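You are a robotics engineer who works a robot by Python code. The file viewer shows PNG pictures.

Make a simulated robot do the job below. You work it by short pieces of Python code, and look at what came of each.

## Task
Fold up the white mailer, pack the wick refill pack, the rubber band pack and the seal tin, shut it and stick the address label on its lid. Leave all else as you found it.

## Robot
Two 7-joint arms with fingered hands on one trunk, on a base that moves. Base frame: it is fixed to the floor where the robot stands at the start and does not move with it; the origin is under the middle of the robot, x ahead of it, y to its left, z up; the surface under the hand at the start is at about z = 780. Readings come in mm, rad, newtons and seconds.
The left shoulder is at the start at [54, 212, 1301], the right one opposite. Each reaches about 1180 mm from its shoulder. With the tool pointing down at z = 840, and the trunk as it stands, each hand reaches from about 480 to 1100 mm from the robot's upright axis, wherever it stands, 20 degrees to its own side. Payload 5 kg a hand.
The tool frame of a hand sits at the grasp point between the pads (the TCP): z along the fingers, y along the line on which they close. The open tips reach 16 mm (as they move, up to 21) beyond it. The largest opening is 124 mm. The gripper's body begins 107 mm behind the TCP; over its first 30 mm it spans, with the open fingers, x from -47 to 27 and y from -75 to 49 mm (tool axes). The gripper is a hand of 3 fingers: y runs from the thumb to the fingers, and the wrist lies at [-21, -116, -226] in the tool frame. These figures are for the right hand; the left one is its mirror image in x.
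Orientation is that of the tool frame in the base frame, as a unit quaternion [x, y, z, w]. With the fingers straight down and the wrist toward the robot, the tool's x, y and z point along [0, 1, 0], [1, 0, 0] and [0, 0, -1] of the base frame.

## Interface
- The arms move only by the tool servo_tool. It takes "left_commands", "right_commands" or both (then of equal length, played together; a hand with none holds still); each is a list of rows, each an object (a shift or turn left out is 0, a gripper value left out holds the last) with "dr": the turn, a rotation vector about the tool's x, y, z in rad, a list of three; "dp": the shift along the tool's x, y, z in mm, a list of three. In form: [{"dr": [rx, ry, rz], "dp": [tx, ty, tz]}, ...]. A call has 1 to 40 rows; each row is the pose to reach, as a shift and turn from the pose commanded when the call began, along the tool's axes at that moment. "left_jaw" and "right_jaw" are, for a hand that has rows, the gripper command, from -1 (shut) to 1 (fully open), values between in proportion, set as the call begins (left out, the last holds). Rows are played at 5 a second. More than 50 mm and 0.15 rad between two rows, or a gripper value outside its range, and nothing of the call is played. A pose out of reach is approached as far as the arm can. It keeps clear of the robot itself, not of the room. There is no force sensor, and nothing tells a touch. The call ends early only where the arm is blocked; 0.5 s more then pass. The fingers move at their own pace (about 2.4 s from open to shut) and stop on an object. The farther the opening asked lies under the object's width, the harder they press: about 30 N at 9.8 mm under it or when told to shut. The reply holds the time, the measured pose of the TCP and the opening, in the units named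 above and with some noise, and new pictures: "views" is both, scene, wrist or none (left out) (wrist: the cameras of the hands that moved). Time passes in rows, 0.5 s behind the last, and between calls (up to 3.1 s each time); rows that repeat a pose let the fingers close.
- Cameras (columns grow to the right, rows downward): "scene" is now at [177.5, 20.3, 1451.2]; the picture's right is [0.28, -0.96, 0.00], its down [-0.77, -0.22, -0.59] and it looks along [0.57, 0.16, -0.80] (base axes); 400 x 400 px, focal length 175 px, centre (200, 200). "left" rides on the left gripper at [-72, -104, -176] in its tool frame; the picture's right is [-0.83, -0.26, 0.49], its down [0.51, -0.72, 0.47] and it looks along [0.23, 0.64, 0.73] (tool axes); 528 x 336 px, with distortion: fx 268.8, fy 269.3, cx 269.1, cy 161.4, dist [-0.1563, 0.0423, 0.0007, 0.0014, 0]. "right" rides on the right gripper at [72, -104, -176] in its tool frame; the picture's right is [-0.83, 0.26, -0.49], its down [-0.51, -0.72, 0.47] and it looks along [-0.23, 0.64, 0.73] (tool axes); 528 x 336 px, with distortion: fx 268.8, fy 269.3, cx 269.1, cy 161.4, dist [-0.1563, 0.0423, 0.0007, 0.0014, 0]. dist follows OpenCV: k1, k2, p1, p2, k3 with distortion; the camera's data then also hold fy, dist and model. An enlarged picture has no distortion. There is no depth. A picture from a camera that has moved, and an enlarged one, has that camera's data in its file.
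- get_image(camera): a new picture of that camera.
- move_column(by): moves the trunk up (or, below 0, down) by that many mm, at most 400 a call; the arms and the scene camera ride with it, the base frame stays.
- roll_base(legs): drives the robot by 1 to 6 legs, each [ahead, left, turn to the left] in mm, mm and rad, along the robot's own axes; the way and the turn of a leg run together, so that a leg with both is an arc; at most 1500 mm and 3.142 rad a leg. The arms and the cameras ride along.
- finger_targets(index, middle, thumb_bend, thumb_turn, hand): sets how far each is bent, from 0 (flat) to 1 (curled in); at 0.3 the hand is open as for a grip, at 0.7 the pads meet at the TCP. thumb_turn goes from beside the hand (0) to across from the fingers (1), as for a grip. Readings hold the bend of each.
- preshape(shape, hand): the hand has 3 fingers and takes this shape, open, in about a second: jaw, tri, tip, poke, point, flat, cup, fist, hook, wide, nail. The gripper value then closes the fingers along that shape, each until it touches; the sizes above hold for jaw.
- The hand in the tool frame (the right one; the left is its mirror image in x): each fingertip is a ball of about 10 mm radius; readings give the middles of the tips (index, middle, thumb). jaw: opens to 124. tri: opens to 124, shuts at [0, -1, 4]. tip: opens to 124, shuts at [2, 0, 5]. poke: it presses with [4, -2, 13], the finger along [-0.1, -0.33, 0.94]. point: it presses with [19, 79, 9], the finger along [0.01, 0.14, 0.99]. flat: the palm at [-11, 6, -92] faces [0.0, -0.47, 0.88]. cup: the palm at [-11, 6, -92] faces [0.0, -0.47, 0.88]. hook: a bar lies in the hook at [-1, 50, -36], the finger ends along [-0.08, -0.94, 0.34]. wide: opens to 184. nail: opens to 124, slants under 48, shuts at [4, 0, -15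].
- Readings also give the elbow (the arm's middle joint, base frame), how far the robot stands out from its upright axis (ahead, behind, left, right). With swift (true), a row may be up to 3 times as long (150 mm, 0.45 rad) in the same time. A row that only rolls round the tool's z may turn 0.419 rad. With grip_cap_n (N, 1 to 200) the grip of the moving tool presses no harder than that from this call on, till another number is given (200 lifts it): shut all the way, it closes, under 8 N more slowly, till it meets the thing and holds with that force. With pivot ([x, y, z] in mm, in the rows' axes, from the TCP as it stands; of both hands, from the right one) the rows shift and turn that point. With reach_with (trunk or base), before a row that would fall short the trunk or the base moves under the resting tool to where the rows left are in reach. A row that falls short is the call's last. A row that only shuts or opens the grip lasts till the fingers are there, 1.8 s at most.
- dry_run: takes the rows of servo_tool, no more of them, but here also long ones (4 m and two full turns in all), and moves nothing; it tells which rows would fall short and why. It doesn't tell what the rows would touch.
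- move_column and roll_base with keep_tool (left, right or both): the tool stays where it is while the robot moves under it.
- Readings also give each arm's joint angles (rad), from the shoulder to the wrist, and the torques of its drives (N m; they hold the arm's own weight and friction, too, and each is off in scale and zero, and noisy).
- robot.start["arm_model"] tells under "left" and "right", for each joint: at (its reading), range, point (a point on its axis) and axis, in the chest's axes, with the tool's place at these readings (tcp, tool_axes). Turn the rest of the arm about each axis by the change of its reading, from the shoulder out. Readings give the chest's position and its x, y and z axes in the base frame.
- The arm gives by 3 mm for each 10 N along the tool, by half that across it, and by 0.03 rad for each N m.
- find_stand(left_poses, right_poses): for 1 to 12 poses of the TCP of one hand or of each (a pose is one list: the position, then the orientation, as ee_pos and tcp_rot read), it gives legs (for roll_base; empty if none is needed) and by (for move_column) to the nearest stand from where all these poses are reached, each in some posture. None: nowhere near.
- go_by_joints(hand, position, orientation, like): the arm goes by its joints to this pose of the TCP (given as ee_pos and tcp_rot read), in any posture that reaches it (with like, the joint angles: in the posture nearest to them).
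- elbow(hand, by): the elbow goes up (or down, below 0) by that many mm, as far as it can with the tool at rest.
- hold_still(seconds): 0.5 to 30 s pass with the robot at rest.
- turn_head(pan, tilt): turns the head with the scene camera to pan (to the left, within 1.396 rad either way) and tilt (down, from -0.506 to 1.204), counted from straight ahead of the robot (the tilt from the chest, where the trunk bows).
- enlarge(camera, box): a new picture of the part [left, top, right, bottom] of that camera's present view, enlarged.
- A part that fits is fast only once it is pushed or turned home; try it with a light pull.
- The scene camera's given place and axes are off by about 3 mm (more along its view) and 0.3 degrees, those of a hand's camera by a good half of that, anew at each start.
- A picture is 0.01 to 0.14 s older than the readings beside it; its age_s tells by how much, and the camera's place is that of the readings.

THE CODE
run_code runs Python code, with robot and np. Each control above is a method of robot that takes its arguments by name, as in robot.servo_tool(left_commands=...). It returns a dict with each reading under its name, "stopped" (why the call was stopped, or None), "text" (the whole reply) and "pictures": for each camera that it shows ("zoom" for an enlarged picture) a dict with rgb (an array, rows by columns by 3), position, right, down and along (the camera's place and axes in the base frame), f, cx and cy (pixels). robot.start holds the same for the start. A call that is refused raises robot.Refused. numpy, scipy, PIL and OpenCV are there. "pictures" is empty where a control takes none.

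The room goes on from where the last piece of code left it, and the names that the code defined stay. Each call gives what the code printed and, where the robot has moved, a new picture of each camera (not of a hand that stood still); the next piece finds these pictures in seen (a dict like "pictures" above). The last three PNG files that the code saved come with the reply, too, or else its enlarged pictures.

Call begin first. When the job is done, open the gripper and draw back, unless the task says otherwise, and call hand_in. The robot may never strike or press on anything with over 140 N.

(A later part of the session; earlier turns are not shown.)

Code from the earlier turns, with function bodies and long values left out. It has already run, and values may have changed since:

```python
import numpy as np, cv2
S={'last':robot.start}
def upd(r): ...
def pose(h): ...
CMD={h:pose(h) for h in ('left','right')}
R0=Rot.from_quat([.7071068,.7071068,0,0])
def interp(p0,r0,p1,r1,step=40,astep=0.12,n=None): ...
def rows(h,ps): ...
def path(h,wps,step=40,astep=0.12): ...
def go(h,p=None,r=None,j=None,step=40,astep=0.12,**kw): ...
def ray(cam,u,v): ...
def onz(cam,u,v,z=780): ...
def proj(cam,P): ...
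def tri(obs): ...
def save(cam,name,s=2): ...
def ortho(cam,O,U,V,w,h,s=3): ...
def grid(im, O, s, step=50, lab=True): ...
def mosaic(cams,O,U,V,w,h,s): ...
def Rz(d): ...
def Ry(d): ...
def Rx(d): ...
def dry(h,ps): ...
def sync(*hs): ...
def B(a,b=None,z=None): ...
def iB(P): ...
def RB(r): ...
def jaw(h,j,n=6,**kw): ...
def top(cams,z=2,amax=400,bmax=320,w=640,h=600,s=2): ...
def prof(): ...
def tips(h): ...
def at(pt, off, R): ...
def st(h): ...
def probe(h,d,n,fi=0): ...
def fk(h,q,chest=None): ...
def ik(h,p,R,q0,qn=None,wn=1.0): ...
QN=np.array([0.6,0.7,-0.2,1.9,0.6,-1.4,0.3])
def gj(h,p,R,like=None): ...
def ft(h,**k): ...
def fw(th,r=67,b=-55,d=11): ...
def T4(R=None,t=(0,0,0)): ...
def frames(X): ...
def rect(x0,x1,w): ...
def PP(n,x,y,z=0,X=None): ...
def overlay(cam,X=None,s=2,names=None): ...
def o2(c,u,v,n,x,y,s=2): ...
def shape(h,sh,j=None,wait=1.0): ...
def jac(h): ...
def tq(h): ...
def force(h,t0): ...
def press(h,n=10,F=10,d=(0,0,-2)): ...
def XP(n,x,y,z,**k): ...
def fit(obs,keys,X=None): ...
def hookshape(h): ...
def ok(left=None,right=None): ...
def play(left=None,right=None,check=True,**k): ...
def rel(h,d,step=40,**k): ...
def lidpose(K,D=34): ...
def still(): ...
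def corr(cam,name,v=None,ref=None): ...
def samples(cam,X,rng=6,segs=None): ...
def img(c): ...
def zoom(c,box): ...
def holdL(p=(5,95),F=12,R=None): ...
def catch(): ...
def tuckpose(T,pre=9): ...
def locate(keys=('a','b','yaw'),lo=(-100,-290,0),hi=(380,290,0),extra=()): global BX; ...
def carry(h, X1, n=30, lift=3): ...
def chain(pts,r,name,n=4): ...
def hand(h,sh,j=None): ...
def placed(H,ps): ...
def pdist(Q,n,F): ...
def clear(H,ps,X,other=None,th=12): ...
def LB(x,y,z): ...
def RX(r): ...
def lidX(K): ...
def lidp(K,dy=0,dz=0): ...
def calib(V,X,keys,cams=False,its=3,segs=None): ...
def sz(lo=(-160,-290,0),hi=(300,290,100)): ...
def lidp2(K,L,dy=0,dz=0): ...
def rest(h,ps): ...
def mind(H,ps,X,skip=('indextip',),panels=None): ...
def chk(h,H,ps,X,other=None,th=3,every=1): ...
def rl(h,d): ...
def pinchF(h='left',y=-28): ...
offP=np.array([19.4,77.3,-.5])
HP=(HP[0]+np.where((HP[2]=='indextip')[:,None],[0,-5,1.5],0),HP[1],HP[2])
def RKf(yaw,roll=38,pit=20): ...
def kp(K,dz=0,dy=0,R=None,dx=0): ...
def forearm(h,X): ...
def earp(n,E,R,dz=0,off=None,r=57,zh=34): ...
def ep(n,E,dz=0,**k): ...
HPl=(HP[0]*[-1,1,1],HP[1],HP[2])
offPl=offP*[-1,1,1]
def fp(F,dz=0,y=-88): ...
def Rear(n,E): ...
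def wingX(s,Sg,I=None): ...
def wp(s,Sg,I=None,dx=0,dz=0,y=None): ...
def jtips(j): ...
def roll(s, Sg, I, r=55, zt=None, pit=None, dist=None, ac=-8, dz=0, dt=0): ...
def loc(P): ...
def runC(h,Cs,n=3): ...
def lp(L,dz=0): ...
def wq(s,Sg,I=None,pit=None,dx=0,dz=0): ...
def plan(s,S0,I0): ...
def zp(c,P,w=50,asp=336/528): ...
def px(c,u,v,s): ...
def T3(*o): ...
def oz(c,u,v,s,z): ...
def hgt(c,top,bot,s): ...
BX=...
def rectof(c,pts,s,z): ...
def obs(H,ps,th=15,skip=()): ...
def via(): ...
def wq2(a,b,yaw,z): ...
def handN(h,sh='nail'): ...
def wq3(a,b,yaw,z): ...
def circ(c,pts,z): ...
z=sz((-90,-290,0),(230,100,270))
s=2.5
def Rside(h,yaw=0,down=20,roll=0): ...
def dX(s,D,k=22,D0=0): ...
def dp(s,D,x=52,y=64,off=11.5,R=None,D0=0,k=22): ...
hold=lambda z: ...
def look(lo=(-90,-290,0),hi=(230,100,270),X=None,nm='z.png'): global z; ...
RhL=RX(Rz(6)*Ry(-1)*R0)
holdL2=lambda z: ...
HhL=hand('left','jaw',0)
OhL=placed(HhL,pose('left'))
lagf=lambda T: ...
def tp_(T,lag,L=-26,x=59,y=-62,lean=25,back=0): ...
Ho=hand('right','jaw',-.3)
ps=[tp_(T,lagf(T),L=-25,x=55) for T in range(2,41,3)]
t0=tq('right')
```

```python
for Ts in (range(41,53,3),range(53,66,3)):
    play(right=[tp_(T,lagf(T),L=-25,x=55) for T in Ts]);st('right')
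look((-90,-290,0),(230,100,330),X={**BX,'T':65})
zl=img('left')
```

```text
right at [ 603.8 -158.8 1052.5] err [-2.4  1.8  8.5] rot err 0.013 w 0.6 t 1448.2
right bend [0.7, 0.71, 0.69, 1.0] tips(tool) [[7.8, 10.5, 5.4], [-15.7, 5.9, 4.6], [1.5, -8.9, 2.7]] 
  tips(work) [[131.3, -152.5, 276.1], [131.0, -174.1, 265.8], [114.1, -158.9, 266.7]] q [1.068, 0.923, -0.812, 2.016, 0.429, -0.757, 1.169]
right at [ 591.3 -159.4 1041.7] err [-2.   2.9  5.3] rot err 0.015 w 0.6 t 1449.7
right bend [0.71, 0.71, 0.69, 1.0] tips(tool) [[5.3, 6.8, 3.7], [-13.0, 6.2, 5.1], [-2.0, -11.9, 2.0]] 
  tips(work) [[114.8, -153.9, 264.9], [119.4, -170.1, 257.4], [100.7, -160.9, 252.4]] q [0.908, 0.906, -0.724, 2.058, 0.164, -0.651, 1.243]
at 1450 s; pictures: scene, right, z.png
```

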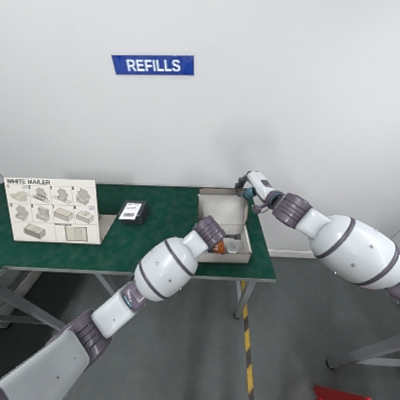

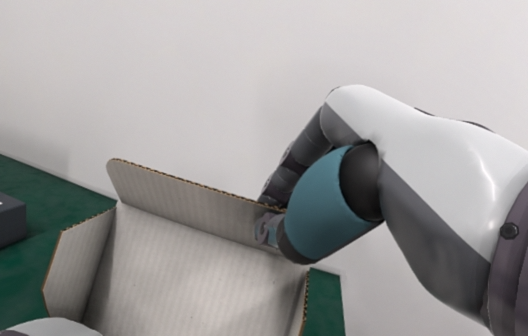

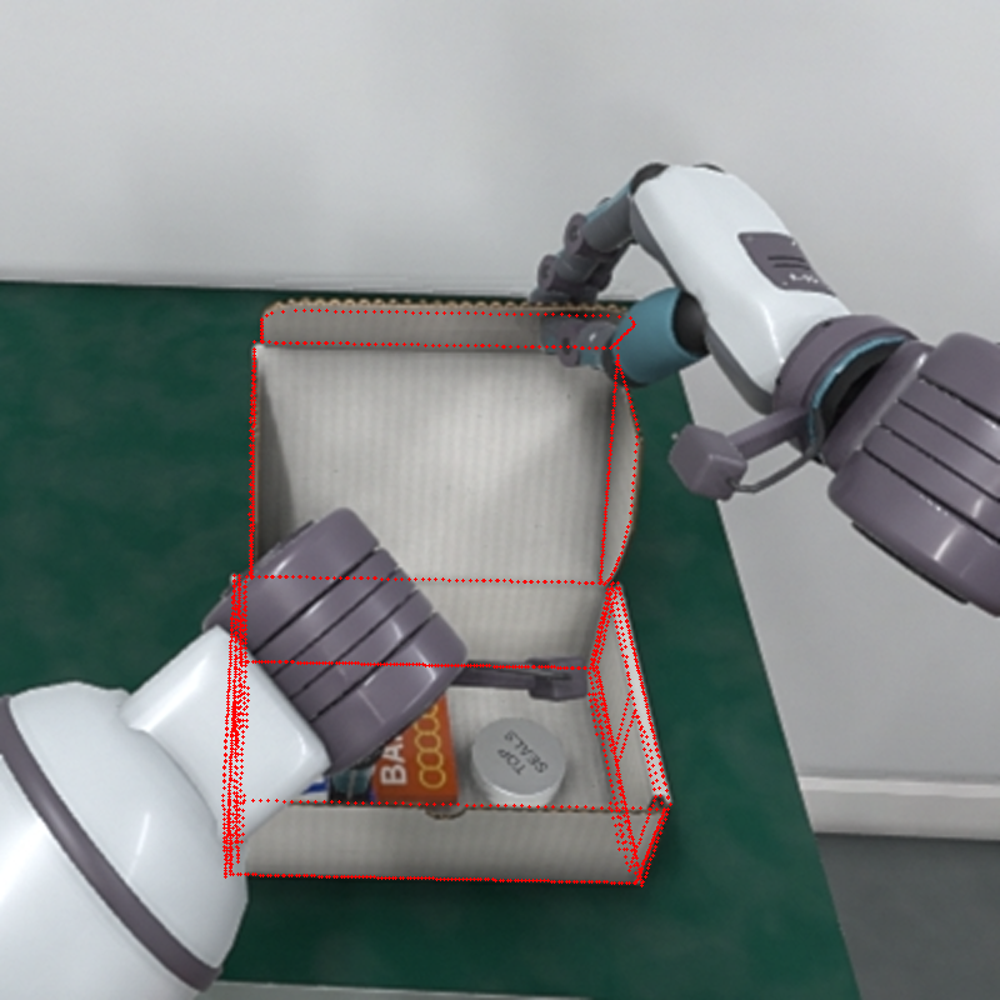

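```python
for Ts in (range(67,80,3),range(82,93,3)):
    play(right=[tp_(T,lagf(T),L=-25,x=55) for T in Ts]);st('right')
still();print(iB(pose('right')[0])-iB(CMD['right'][0]));tA=tq('right')
look((-90,-290,0),(230,100,330),X={**BX,'T':91})
zr=img('right');save(overlay(zr,{**BX,'T':91}),'zr.png',1)
```

```text
right at [ 581.7 -161.9 1030.2] err [-1.6  1.7  3.8] rot err 0.013 w 0.2 t 1451.3
right bend [0.71, 0.71, 0.68, 1.0] tips(tool) [[4.4, 6.4, 4.8], [-14.5, 6.2, 5.1], [-1.3, -11.0, 2.8]] 
  tips(work) [[105.1, -155.2, 253.0], [110.4, -172.4, 247.1], [93.2, -160.9, 240.2]] q [0.752, 0.859, -0.632, 2.063, -0.103, -0.538, 1.318]
right at [ 576.  -161.1 1020.7] err [-0.9  3.4  4.4] rot err 0.015 w 0.0 t 1452.6
right bend [0.71, 0.71, 0.68, 1.0] tips(tool) [[4.9, 5.5, 2.6], [-17.1, 6.6, 3.6], [-3.0, -11.7, 3.2]] 
  tips(work) [[96.9, -153.9, 244.9], [105.2, -173.6, 239.7], [89.4, -160.7, 228.9]] q [0.609, 0.763, -0.511, 2.042, -0.318, -0.41, 1.337]
[-0.1  3.4  4.5]
at 1453 s; pictures: scene, right, z.png, zr.png
```

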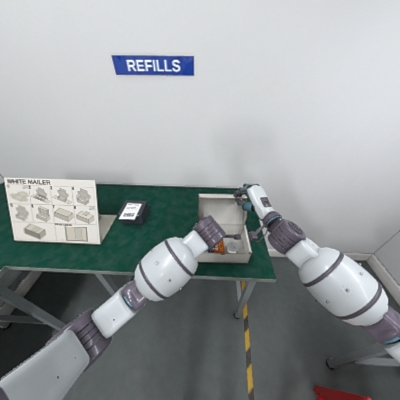

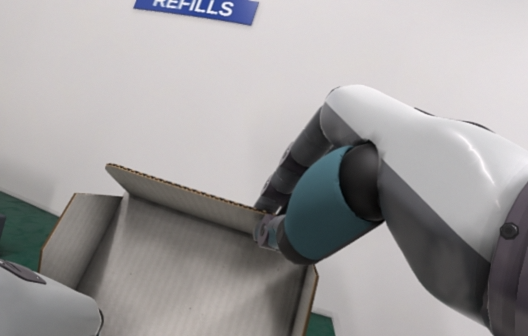

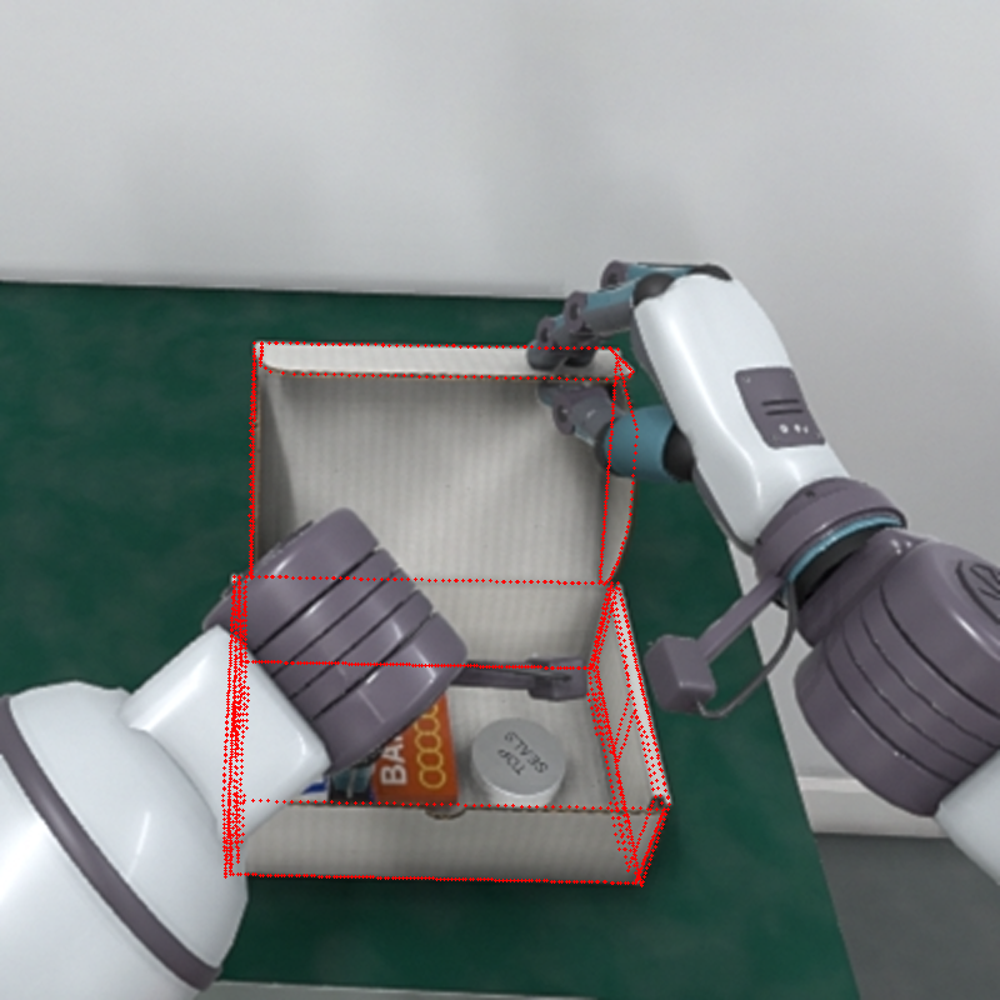

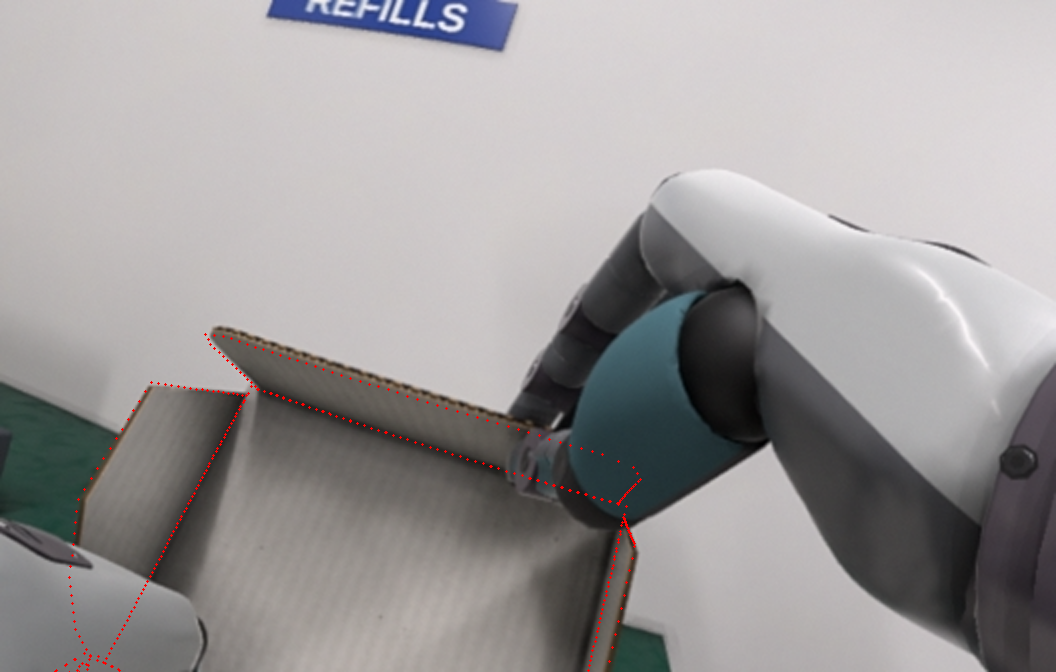

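```python
lag2=lambda T:np.interp(T,[50,91],[-5,lagf(91)])
play(right=[tp_(T,lag2(T),L=-25,x=55) for T in range(88,54,-4)]);st('right')
jaw('right',-.3,8);st('right')
ps=path('right',[tp_(55,-5,L=-25,x=55,back=70)+(20,)]);play(right=ps)
look((-90,-290,0),(230,100,330),X={**BX,'T':50})
zr=img('right');save(overlay(zr,{**BX,'T':50}),'zr.png',1)
```

```text
right at [ 600.8 -160.2 1041.1] err [-0.6  1.  -0.4] rot err 0.005 w 0.1 t 1455.5
right bend [0.71, 0.71, 0.68, 1.0] tips(tool) [[8.9, 5.3, 4.0], [-15.7, 5.5, 4.3], [-1.0, -11.5, 3.5]] 
  tips(work) [[122.9, -152.9, 263.4], [126.7, -175.1, 253.7], [108.7, -161.7, 253.2]] q [1.108, 0.932, -0.85, 2.007, 0.518, -0.796, 1.152]
right bend [0.56, 0.56, 0.55, 1.0] tips(tool) [[7.8, 30.4, 5.5], [-16.4, 31.4, 4.9], [0.0, -31.4, 2.7]] 
  tips(work) [[147.0, -153.7, 271.3], [151.2, -176.0, 262.8], [90.5, -160.5, 245.9]] q [1.108, 0.93, -0.85, 2.005, 0.518, -0.798, 1.152]
right at [ 568.6 -163.2 1103.5] err [-0.5  2.3 -0. ] rot err 0.004 w 44.2 t 1460.2
at 1460 s; pictures: scene, right, z.png, zr.png
```

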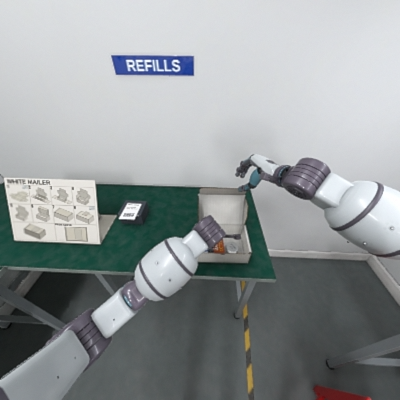

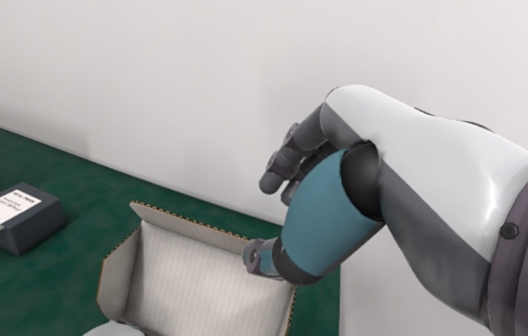

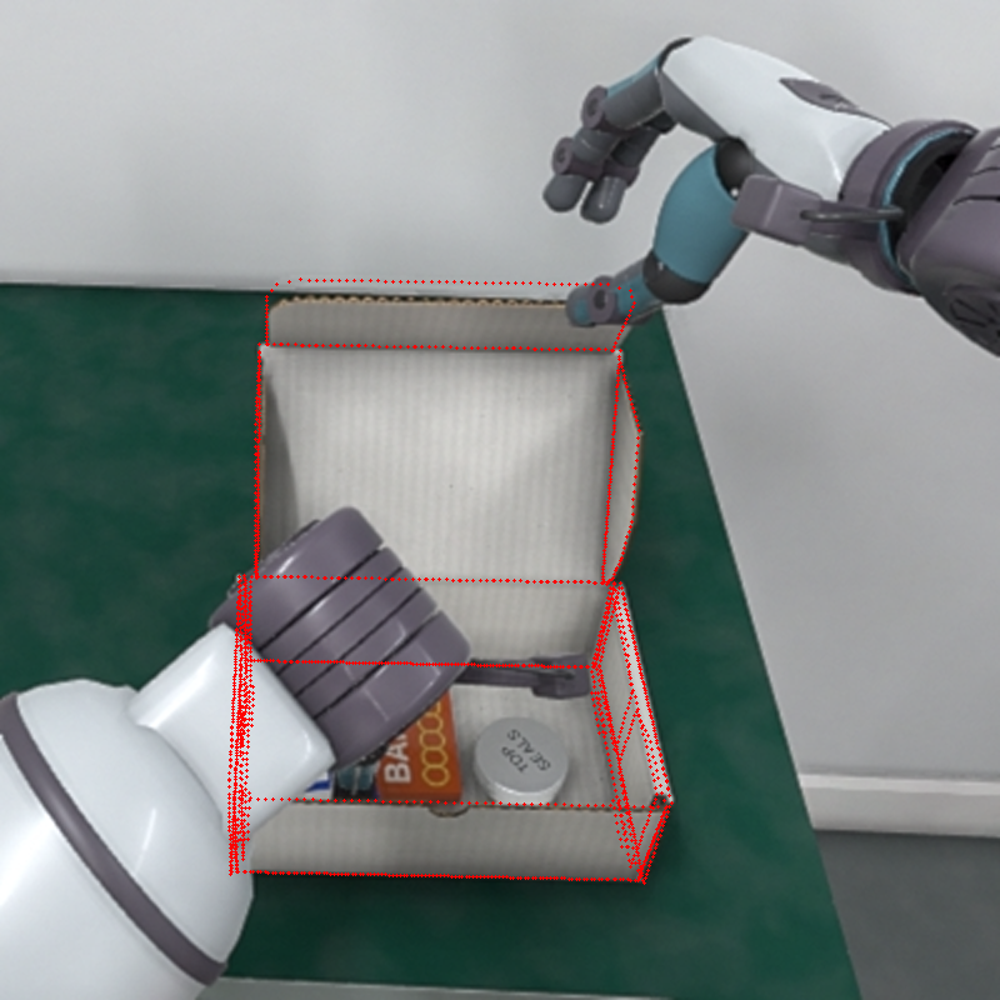

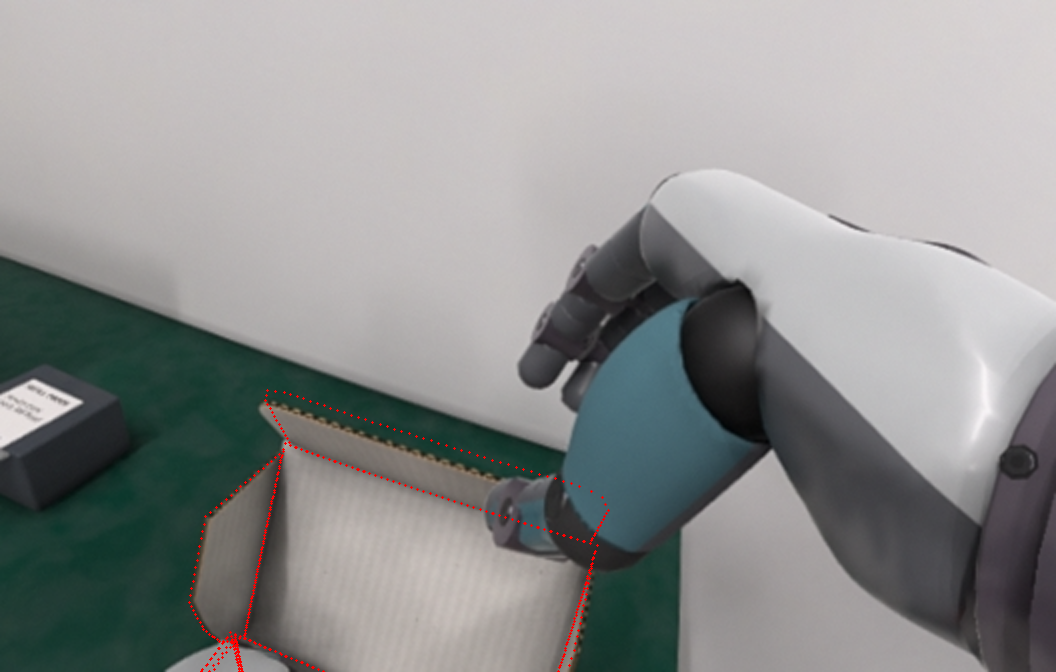

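```python
BX.update(T=60,L=-25)
rel('left',[0,0,16],step=5)
psl=path('left',[at(LB(-10,56,75),[0,0,0],RhL)+(15,),at(LB(-30,56,130),[0,0,0],RhL)+(25,),at(LB(-90,230,170),[0,0,0],RX(Rz(-45)*R0))])
chk('left',HhL,psl,BX,placed(Ho,pose('right')),th=8);obs(HhL,psl);play(left=psl)
shape('right','point',None,1);shape('left','point',None,3)
look((-90,-290,0),(230,100,330),X=BX)
def Xphi(phi,**k): return {**BX,'L':180-phi-k.get('K',BX['K']),**k}
Rc=RX(Rz(70)*Ry(-15)*R0)
def cp(phi,x=18,pre=0,y=-5): return at(PP('T',x,y,-(11.5-pre),Xphi(phi)),offP,Rc)
for phi in (116.5,100,80,60,40,20):
    p=cp(phi);q,e,m=ik('right',*p,S['last']['right_joint angles'],wn=.3)
    print(phi,round(e,1),round(m,2),q.round(1),clear(HP,p,Xphi(phi),th=15))
```

```text
left at [470.9 -59.6 822.1] err [0.8 1.1 0.1] rot err 0.003 w 62.3 t 1462.1
left at [362.1 101.  950.6] err [0.3 0.6 0.6] rot err 0.004 w 62.3 t 1465.4
right point [0.28, 1.0, 1.0, 0.87] [[19.1, 78.2, -0.3], [-14.2, -9.0, -69.0], [22.4, 36.2, -32.1]]
left point [0.28, 1.0, 0.99, 0.87] [[-19.1, 76.8, 0.6], [14.6, -9.0, -69.1], [-22.3, 36.4, -31.4]]
116.5 0.0 0.77 [ 1.1  0.7 -0.6  1.5  1.6 -1.2 -0.8] thumb/T:-12 thumbtip/T:-11 indextip/T:0 thumbbase/T:4 index/T:5 indextip/L:10 middle/T:11 middletip/T:13
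100 0.0 0.81 [ 1.1  0.7 -0.6  1.6  1.6 -1.2 -0.7] thumb/T:-3 thumbtip/T:-1 indextip/T:0 thumbbase/T:6 index/T:8 indextip/L:10 middle/T:14
80 0.0 0.7 [ 1.   0.9 -0.6  1.8  1.6 -1.1 -0.6] indextip/T:0 indextip/L:10 index/T:10 thumb/T:11 thumbtip/T:12
60 0.0 0.58 [ 0.9  0.9 -0.6  1.9  1.6 -1.  -0.6] indextip/T:0 indextip/L:10 index/T:11 middle/T:15
40 0.0 0.5 [ 0.8  1.  -0.6  2.   1.6 -0.9 -0.6] indextip/T:0 indextip/L:10 index/T:10 middle/T:12 index/L:14 middle/L:14 middletip/T:14
20 0.0 0.49 [ 0.8  1.  -0.7  2.   1.6 -0.8 -0.7] indextip/T:0 middle/L:8 index/T:8 middle/T:8 index/L:10 middletip/L:10 indextip/L:10 middletip/T:10
at 1473 s; pictures: scene, right, left, z.png
```

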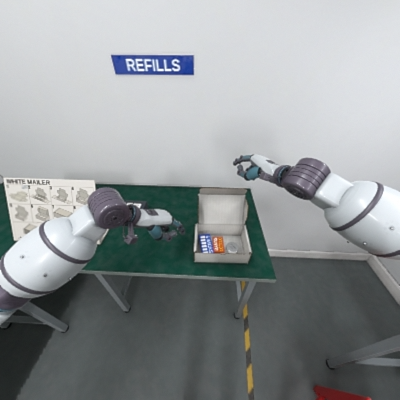

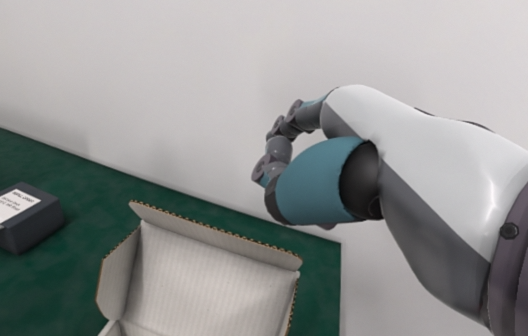

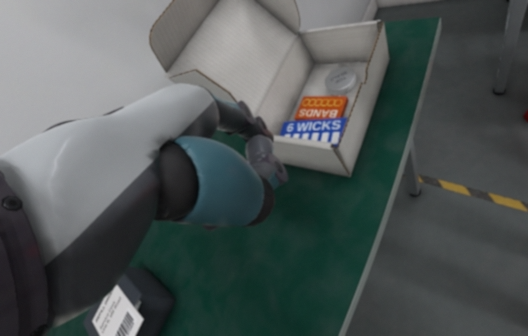

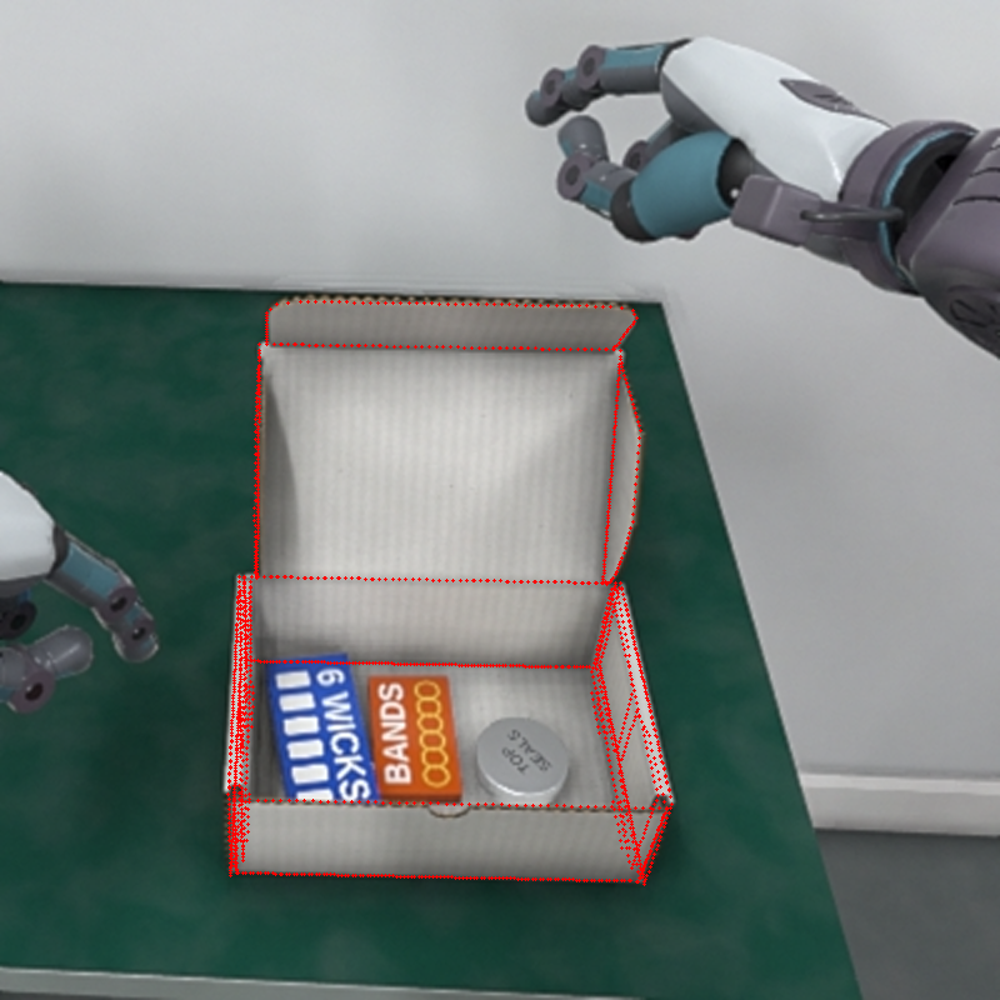

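```python
def Rcf(phi): return RX(Ry(np.interp(phi,[20,60,117],[-15,0,30]))*Rz(80)*Ry(-3)*R0)
def cp(phi,x=18,pre=0,y=-5): return at(PP('T',x,y,-(11.5-pre),Xphi(phi)),offP,Rcf(phi))
for phi in (116.5,100,80,60,40,20):
    p=cp(phi);q,e,m=ik('right',*p,S['last']['right_joint angles'],wn=.3)
    print(phi,round(e,1),round(m,2),q.round(1),clear(HP,p,Xphi(phi),th=15))
psl=path('left',[at(LB(10,215,115),offPl,Rside('left',-5,15))]);chk('left',HPl,psl,BX,th=20);obs(HPl,psl)
play(left=psl)
psr=path('right',[(CMD['right'][0]+[0,0,25],CMD['right'][1]),cp(116.5,pre=-70),cp(116.5,pre=-6)+(15,)])
chk('right',HP,psr,BX,th=8);print(ok(right=psr))
```

```text
116.5 0.0 0.12 [ 1.5  0.4 -0.6  0.8  1.5 -1.9 -0.8] indextip/T:0 indextip/L:10 index/T:10
100 0.0 0.25 [ 1.3  0.5 -0.6  1.2  1.6 -1.8 -0.7] indextip/T:0 indextip/L:10 index/T:11
80 0.0 0.45 [ 1.2  0.7 -0.7  1.6  1.6 -1.6 -0.7] indextip/T:0 indextip/L:10 index/T:11
60 0.0 0.67 [ 1.1  0.9 -0.7  1.8  1.6 -1.3 -0.7] indextip/T:0 indextip/L:10 index/T:11
40 0.0 0.5 [ 1.1  1.  -0.8  2.   1.5 -1.1 -0.7] indextip/T:0 indextip/L:10 index/T:11 index/L:15
20 0.0 0.42 [ 1.   1.1 -1.   2.1  1.4 -0.8 -0.7] indextip/T:0 indextip/L:10 index/T:10 index/L:13
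left at [386.   99.5 877.3] err [ 0.5 -0.2  1.2] rot err 0.002 w 0.3 t 1475.7
right 18 indextip/T:6
True
at 1476 s; pictures: scene, left
```

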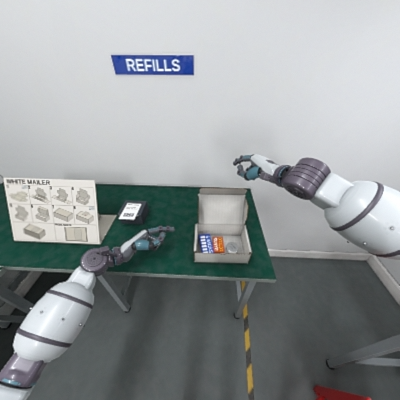

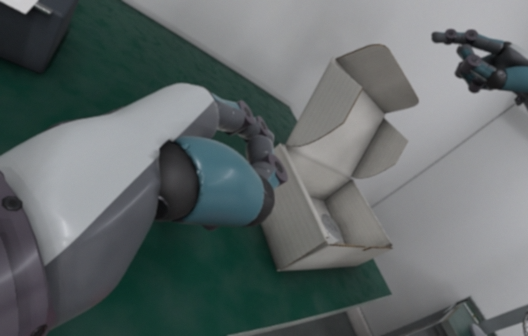

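```python
play(right=psr)
ps=[cp(116.5,pre=-2),cp(116,pre=1),cp(114,pre=3)]+[cp(f_,pre=4.5) for f_ in np.arange(112,94,-2.)]
play(right=ps);st('right')
def side(X=None,box=[230,20,470,290]):
    global zl
    zl=zoom('left',box);save(overlay(zl,X) if X else zl,'zl.png',1 if X else 2)
side(Xphi(96,T=66));look((-110,-290,0),(200,100,300),X=Xphi(96,T=66))
```

```text
right at [ 640.1 -177.9 1007. ] err [0.4 1.8 0.3] rot err 0.002 w 119.0 t 1481.0
right at [ 575.7 -186.6 1013. ] err [-1.3  1.5 -0.3] rot err 0.008 w 119.0 t 1483.8
right bend [0.29, 1.0, 0.99, 0.87] tips(tool) [[19.1, 76.7, 0.1], [-14.2, -9.0, -69.0], [22.4, 36.2, -32.1]] 
  tips(work) [[87.5, -105.6, 238.3], [122.0, -200.3, 293.7], [86.1, -146.4, 270.2]] q [1.487, 0.686, -1.004, 1.314, 1.843, -1.517, -0.716]
at 1484 s; pictures: scene, right, zl.png, z.png
```

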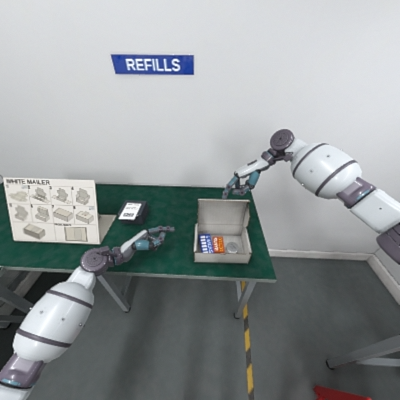

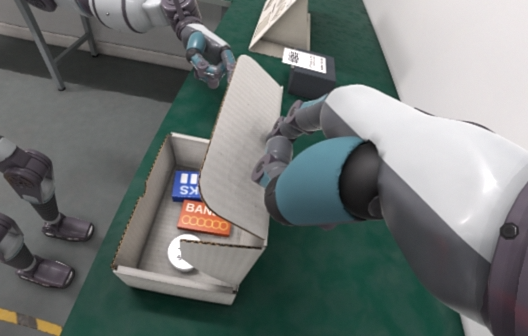

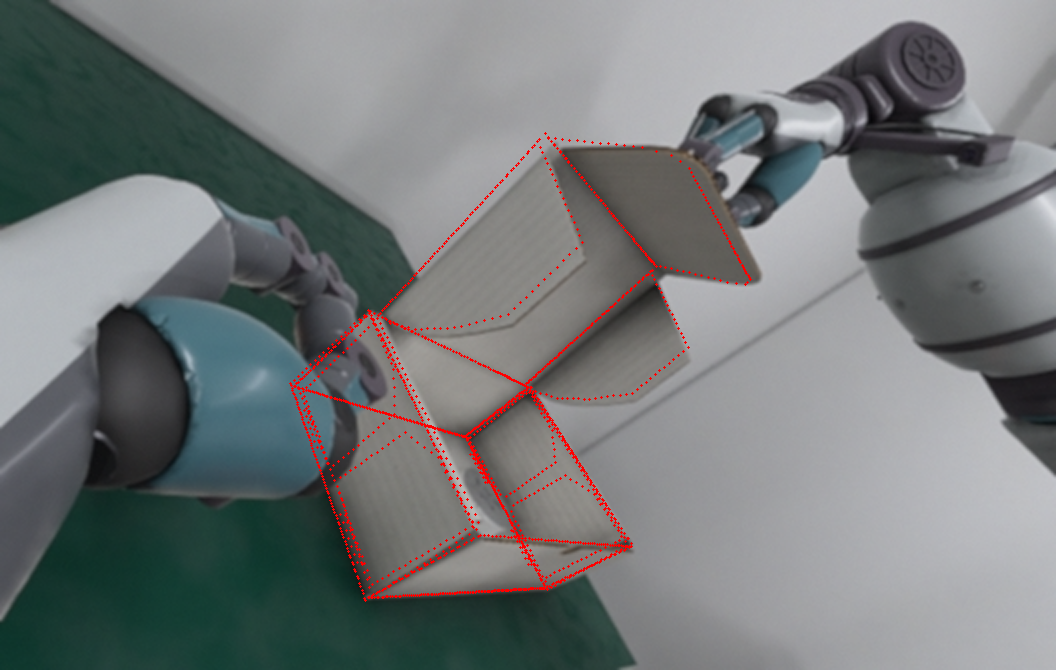

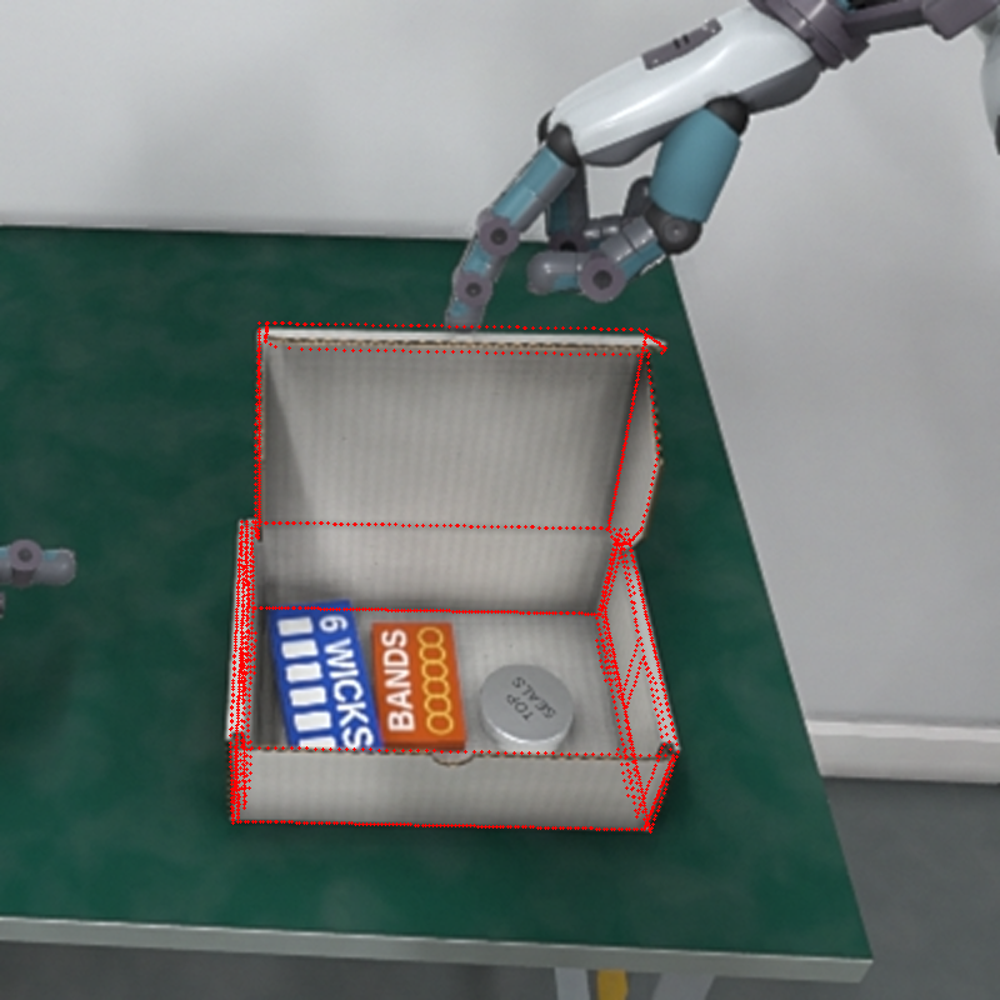

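```python
ps=[cp(f_,pre=5) for f_ in np.arange(94,72,-2.)]
play(right=ps);st('right')
side(Xphi(72,T=62));look((-110,-290,0),(200,100,300),X=None)
zr=zp('right',XP('L',10,-105,15,L=20),90);save(zr,'zr.png',2)
```

```text
right at [ 517.7 -194.9 1004.8] err [-0.6  1.   1. ] rot err 0.006 w 0.1 t 1486.6
right bend [0.28, 1.0, 0.99, 0.87] tips(tool) [[19.1, 76.7, 0.1], [-14.2, -9.0, -69.0], [22.4, 36.2, -32.1]] 
  tips(work) [[27.8, -104.4, 229.2], [50.5, -198.7, 291.1], [20.0, -145.0, 260.5]] q [1.379, 0.86, -0.976, 1.67, 1.758, -1.307, -0.677]
at 1487 s; pictures: scene, right, zl.png, z.png, zr.png
```

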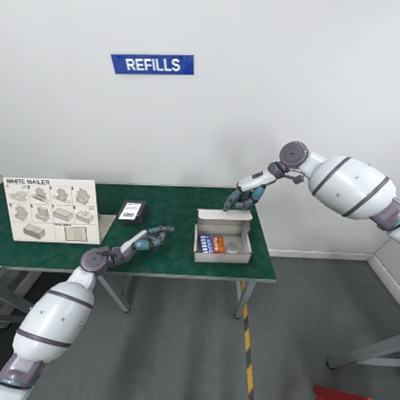

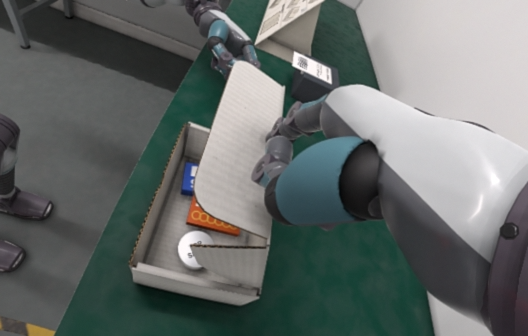

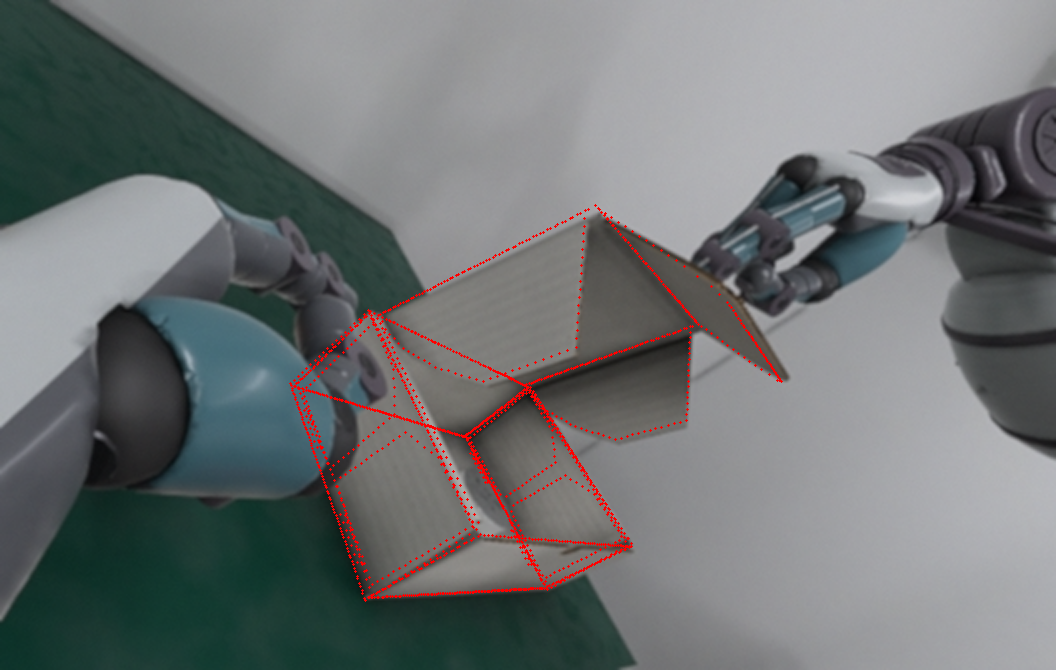

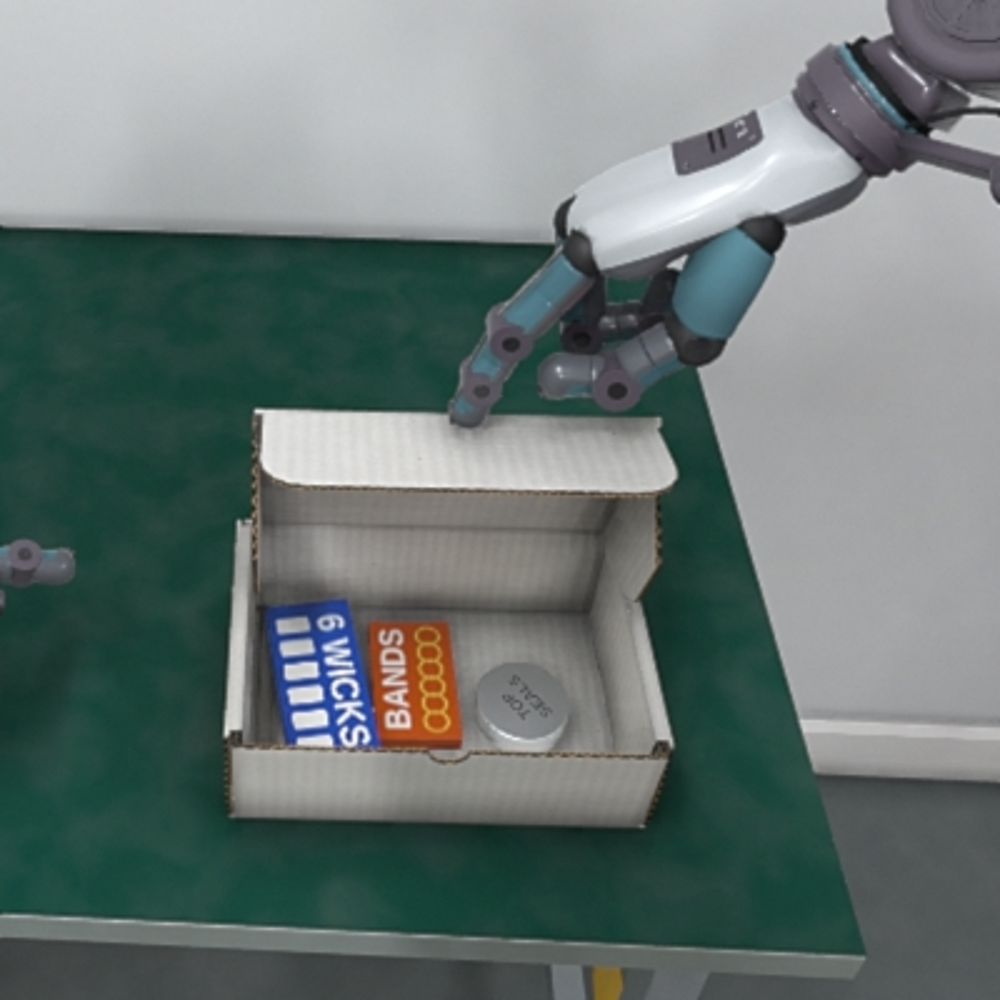

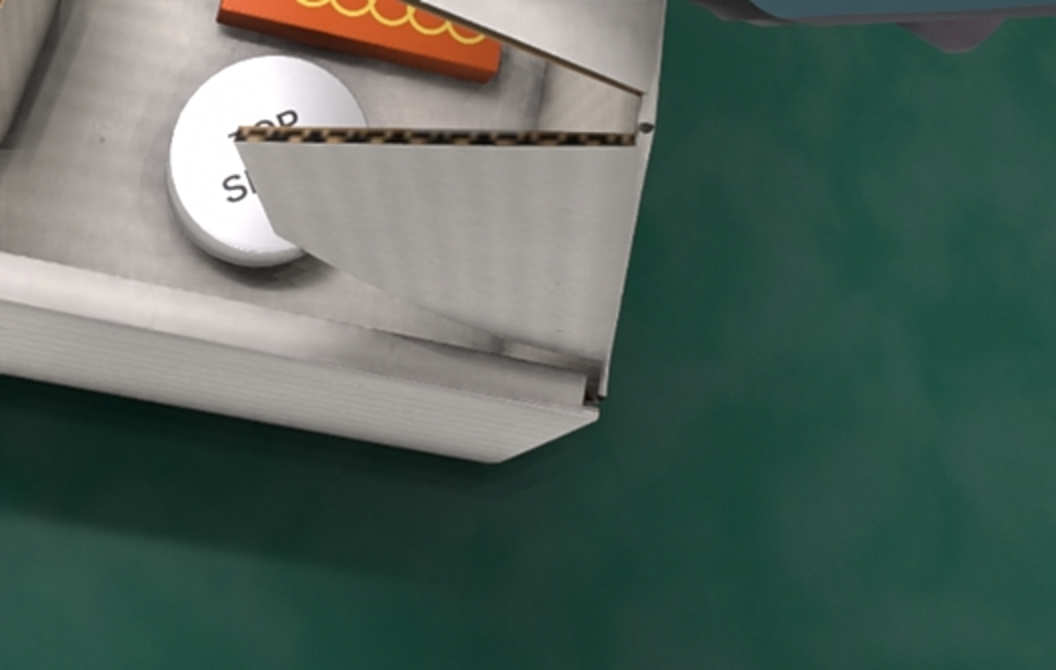

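```python
ps=[cp(f_,pre=np.interp(f_,[40,72],[3,5]),x=np.interp(f_,[40,72],[14,18])) for f_ in np.arange(72,41,-2.)]
play(right=ps);st('right')
side(Xphi(42,T=61,K=90));look((-130,-290,0),(160,100,220),X=None)
```

```text
right at [ 451.7 -203.4  956.5] err [-0.5  1.3  0.6] rot err 0.006 w 0.1 t 1490.1
right bend [0.28, 1.0, 0.99, 0.87] tips(tool) [[18.6, 77.9, -0.4], [-14.2, -9.0, -69.0], [22.4, 36.2, -32.1]] 
  tips(work) [[-39.6, -101.1, 180.4], [-33.2, -196.1, 245.8], [-55.4, -142.7, 208.3]] q [1.203, 1.042, -0.974, 1.988, 1.569, -1.002, -0.684]
at 1490 s; pictures: scene, right, zl.png, z.png
```

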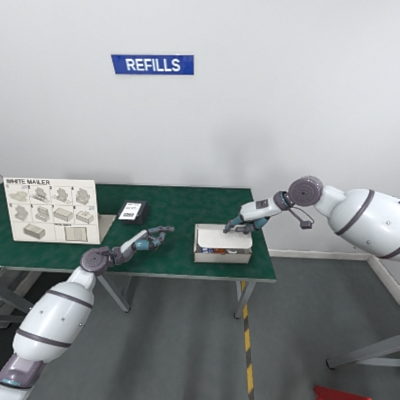

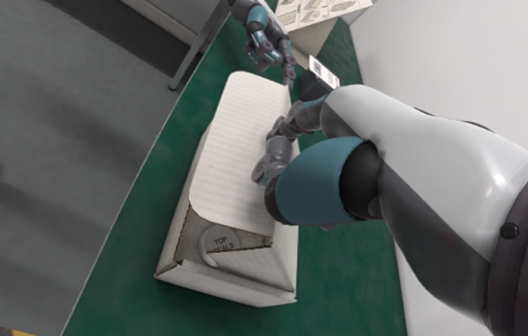

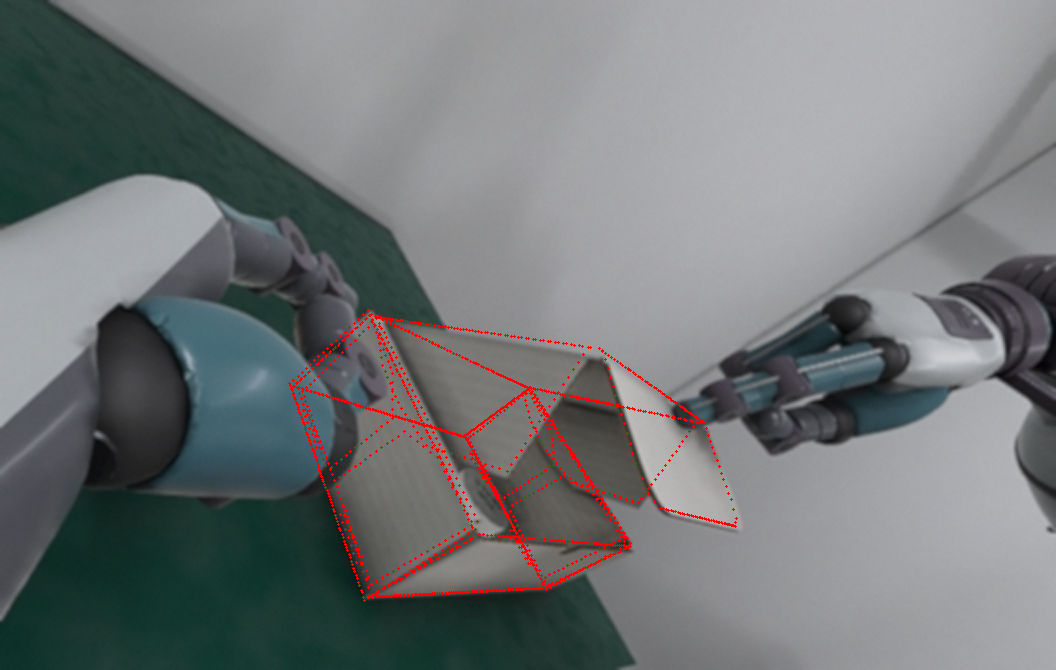

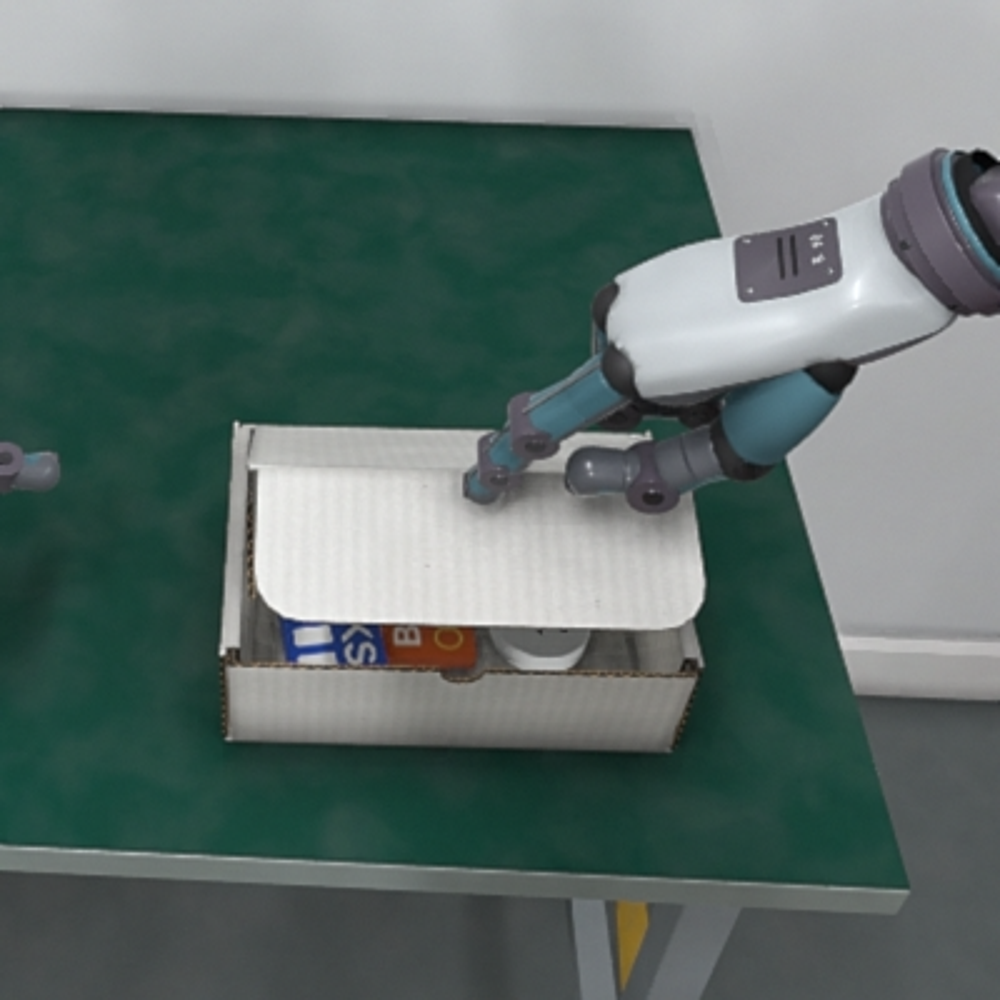

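```python
O=[o2(z,226,740,'base',-74.5,115.5,s),o2(z,672,751,'base',-74.5,-115.5,s),o2(z,221,662,'F',78.5,-112.5,s),o2(z,699,675,'F',78.5,112.5,s),o2(z,248,467,'L',144.5,105,s),o2(z,300,620,'T',73.5,80,s),o2(z,668,628,'T',73.5,-80,s),
   o2(zl,367,600,'base',-74.5,115.5),o2(zl,548,589,'base',-74.5,-115.5),o2(zl,631,549,'F',78.5,112.5),o2(zl,600,358,'L',144.5,105)]
X1=fit(O,['a','b','yaw','L','T','F'],Xphi(41,K=90))
BX.update(X1)
Hk=hand('left','jaw',.5)
Rk=RX(Ry(16)*Rz(-90-4)*R0)
def bs(da=0,z=22):
    p=at(LB(87.5+da,15,z),[-4,0,4],Rk);return p
p=bs();print([loc(iB(p[0]+p[1].apply(v))).round(1) for v in ([-8,56,4.5],[16,56,4.5],[0,-57,3])])
q,e,m=ik('left',*p,QN,wn=.3);print(round(e,1),round(m,2),q.round(1),clear(Hk,p,BX,placed(HP,pose('right')),th=15));obs(Hk,[p])
```

```text
{'a': 5.8, 'b': -99.2, 'yaw': -1.9, 'L': 49.3, 'T': 52.4, 'F': 87.3} res [ 0.1  1.3 -0.3  1.1  3.4  0.9 -1.1 -0.  -0.4  0.4 -0.4  0.1  0.6  0.2 -1.6 -0.5 -1.   0.2  0.  -0.6 -0.8 -0.9]
[array([ 79.8, -40.6,  23.7]), array([102.8, -42.3,  17.1]), array([95.4, 71.6, 20.8])]
0.0 0.33 [ 1.2 -0.  -0.4  0.9  1.  -1.7 -1.1] indextip/K:-6 index/K:-4 index/L:7 middletip/table:7 thumbtip/K:10 thumbtip/table:11 indextip/base:12 thumb/K:13 indextip/table:13 thumbbase/K:14 thumbbase/L:14
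at 1490 s; pictures: none, as the robot has not moved
```

```python
Rk=RX(Ry(16)*Rz(-90+4)*R0)
p=bs(z=25);print([loc(iB(p[0]+p[1].apply(v))).round(1) for v in ([-8,56,4.5],[16,56,4.5],[0,-57,3])])
OR=placed(HP,pose('right'))
print(clear(Hk,p,BX,OR,th=15))
ps=path('left',[at(LB(60,250,200),[0,0,0],RX(Rz(-60)*R0))]);obs(HPl,ps);chk('left',HPl,ps,BX,OR,th=20)
play(left=ps);shape('left','jaw',.5);upd(robot.hold_still(seconds=2.5));st('left')
ps=path('left',[at(LB(140,130,170),[0,0,0],Rk),bs(45,130),bs(25,28)+(25,),bs(8,25)+(8,)])
obs(Hk,ps);chk('left',Hk,ps,BX,OR,th=10);print(ok(left=ps))
```

```text
[array([ 87.3, -41.1,  24.5]), array([110.3, -39.5,  17.9]), array([87.8, 72.1, 26. ])]
indextip/K:1 thumbtip/K:2 index/K:3 thumb/K:6 middletip/table:8 thumbbase/K:9 thumbbase/L:9 thumb/L:12 index/L:12 indextip/table:14
left at [507.6 139.6 979.8] err [ 0.4 -0.2 -0.2] rot err 0.003 w 0.3 t 1494.0
left jaw [0.4, 0.4, 0.4, 0.99] [[-7.0, 56.4, 5.0], [14.7, 56.6, 5.1], [0.5, -57.1, 4.5]]
left bend [0.4, 0.4, 0.4, 0.99] tips(tool) [[-7.0, 56.4, 5.0], [14.7, 56.6, 5.1], [0.5, -57.1, 4.5]] 
  tips(work) [[94.6, 95.3, 194.6], [113.8, 105.3, 194.4], [47.9, 199.0, 195.3]] q [1.117, 0.66, -0.614, 1.744, 1.232, -1.389, -0.387]
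left 14 middletip/table:10
left 15 middletip/table:9
left 16 middletip/table:8 indextip/K:9 thumbtip/K:10
True
at 1500 s; pictures: scene, left
```

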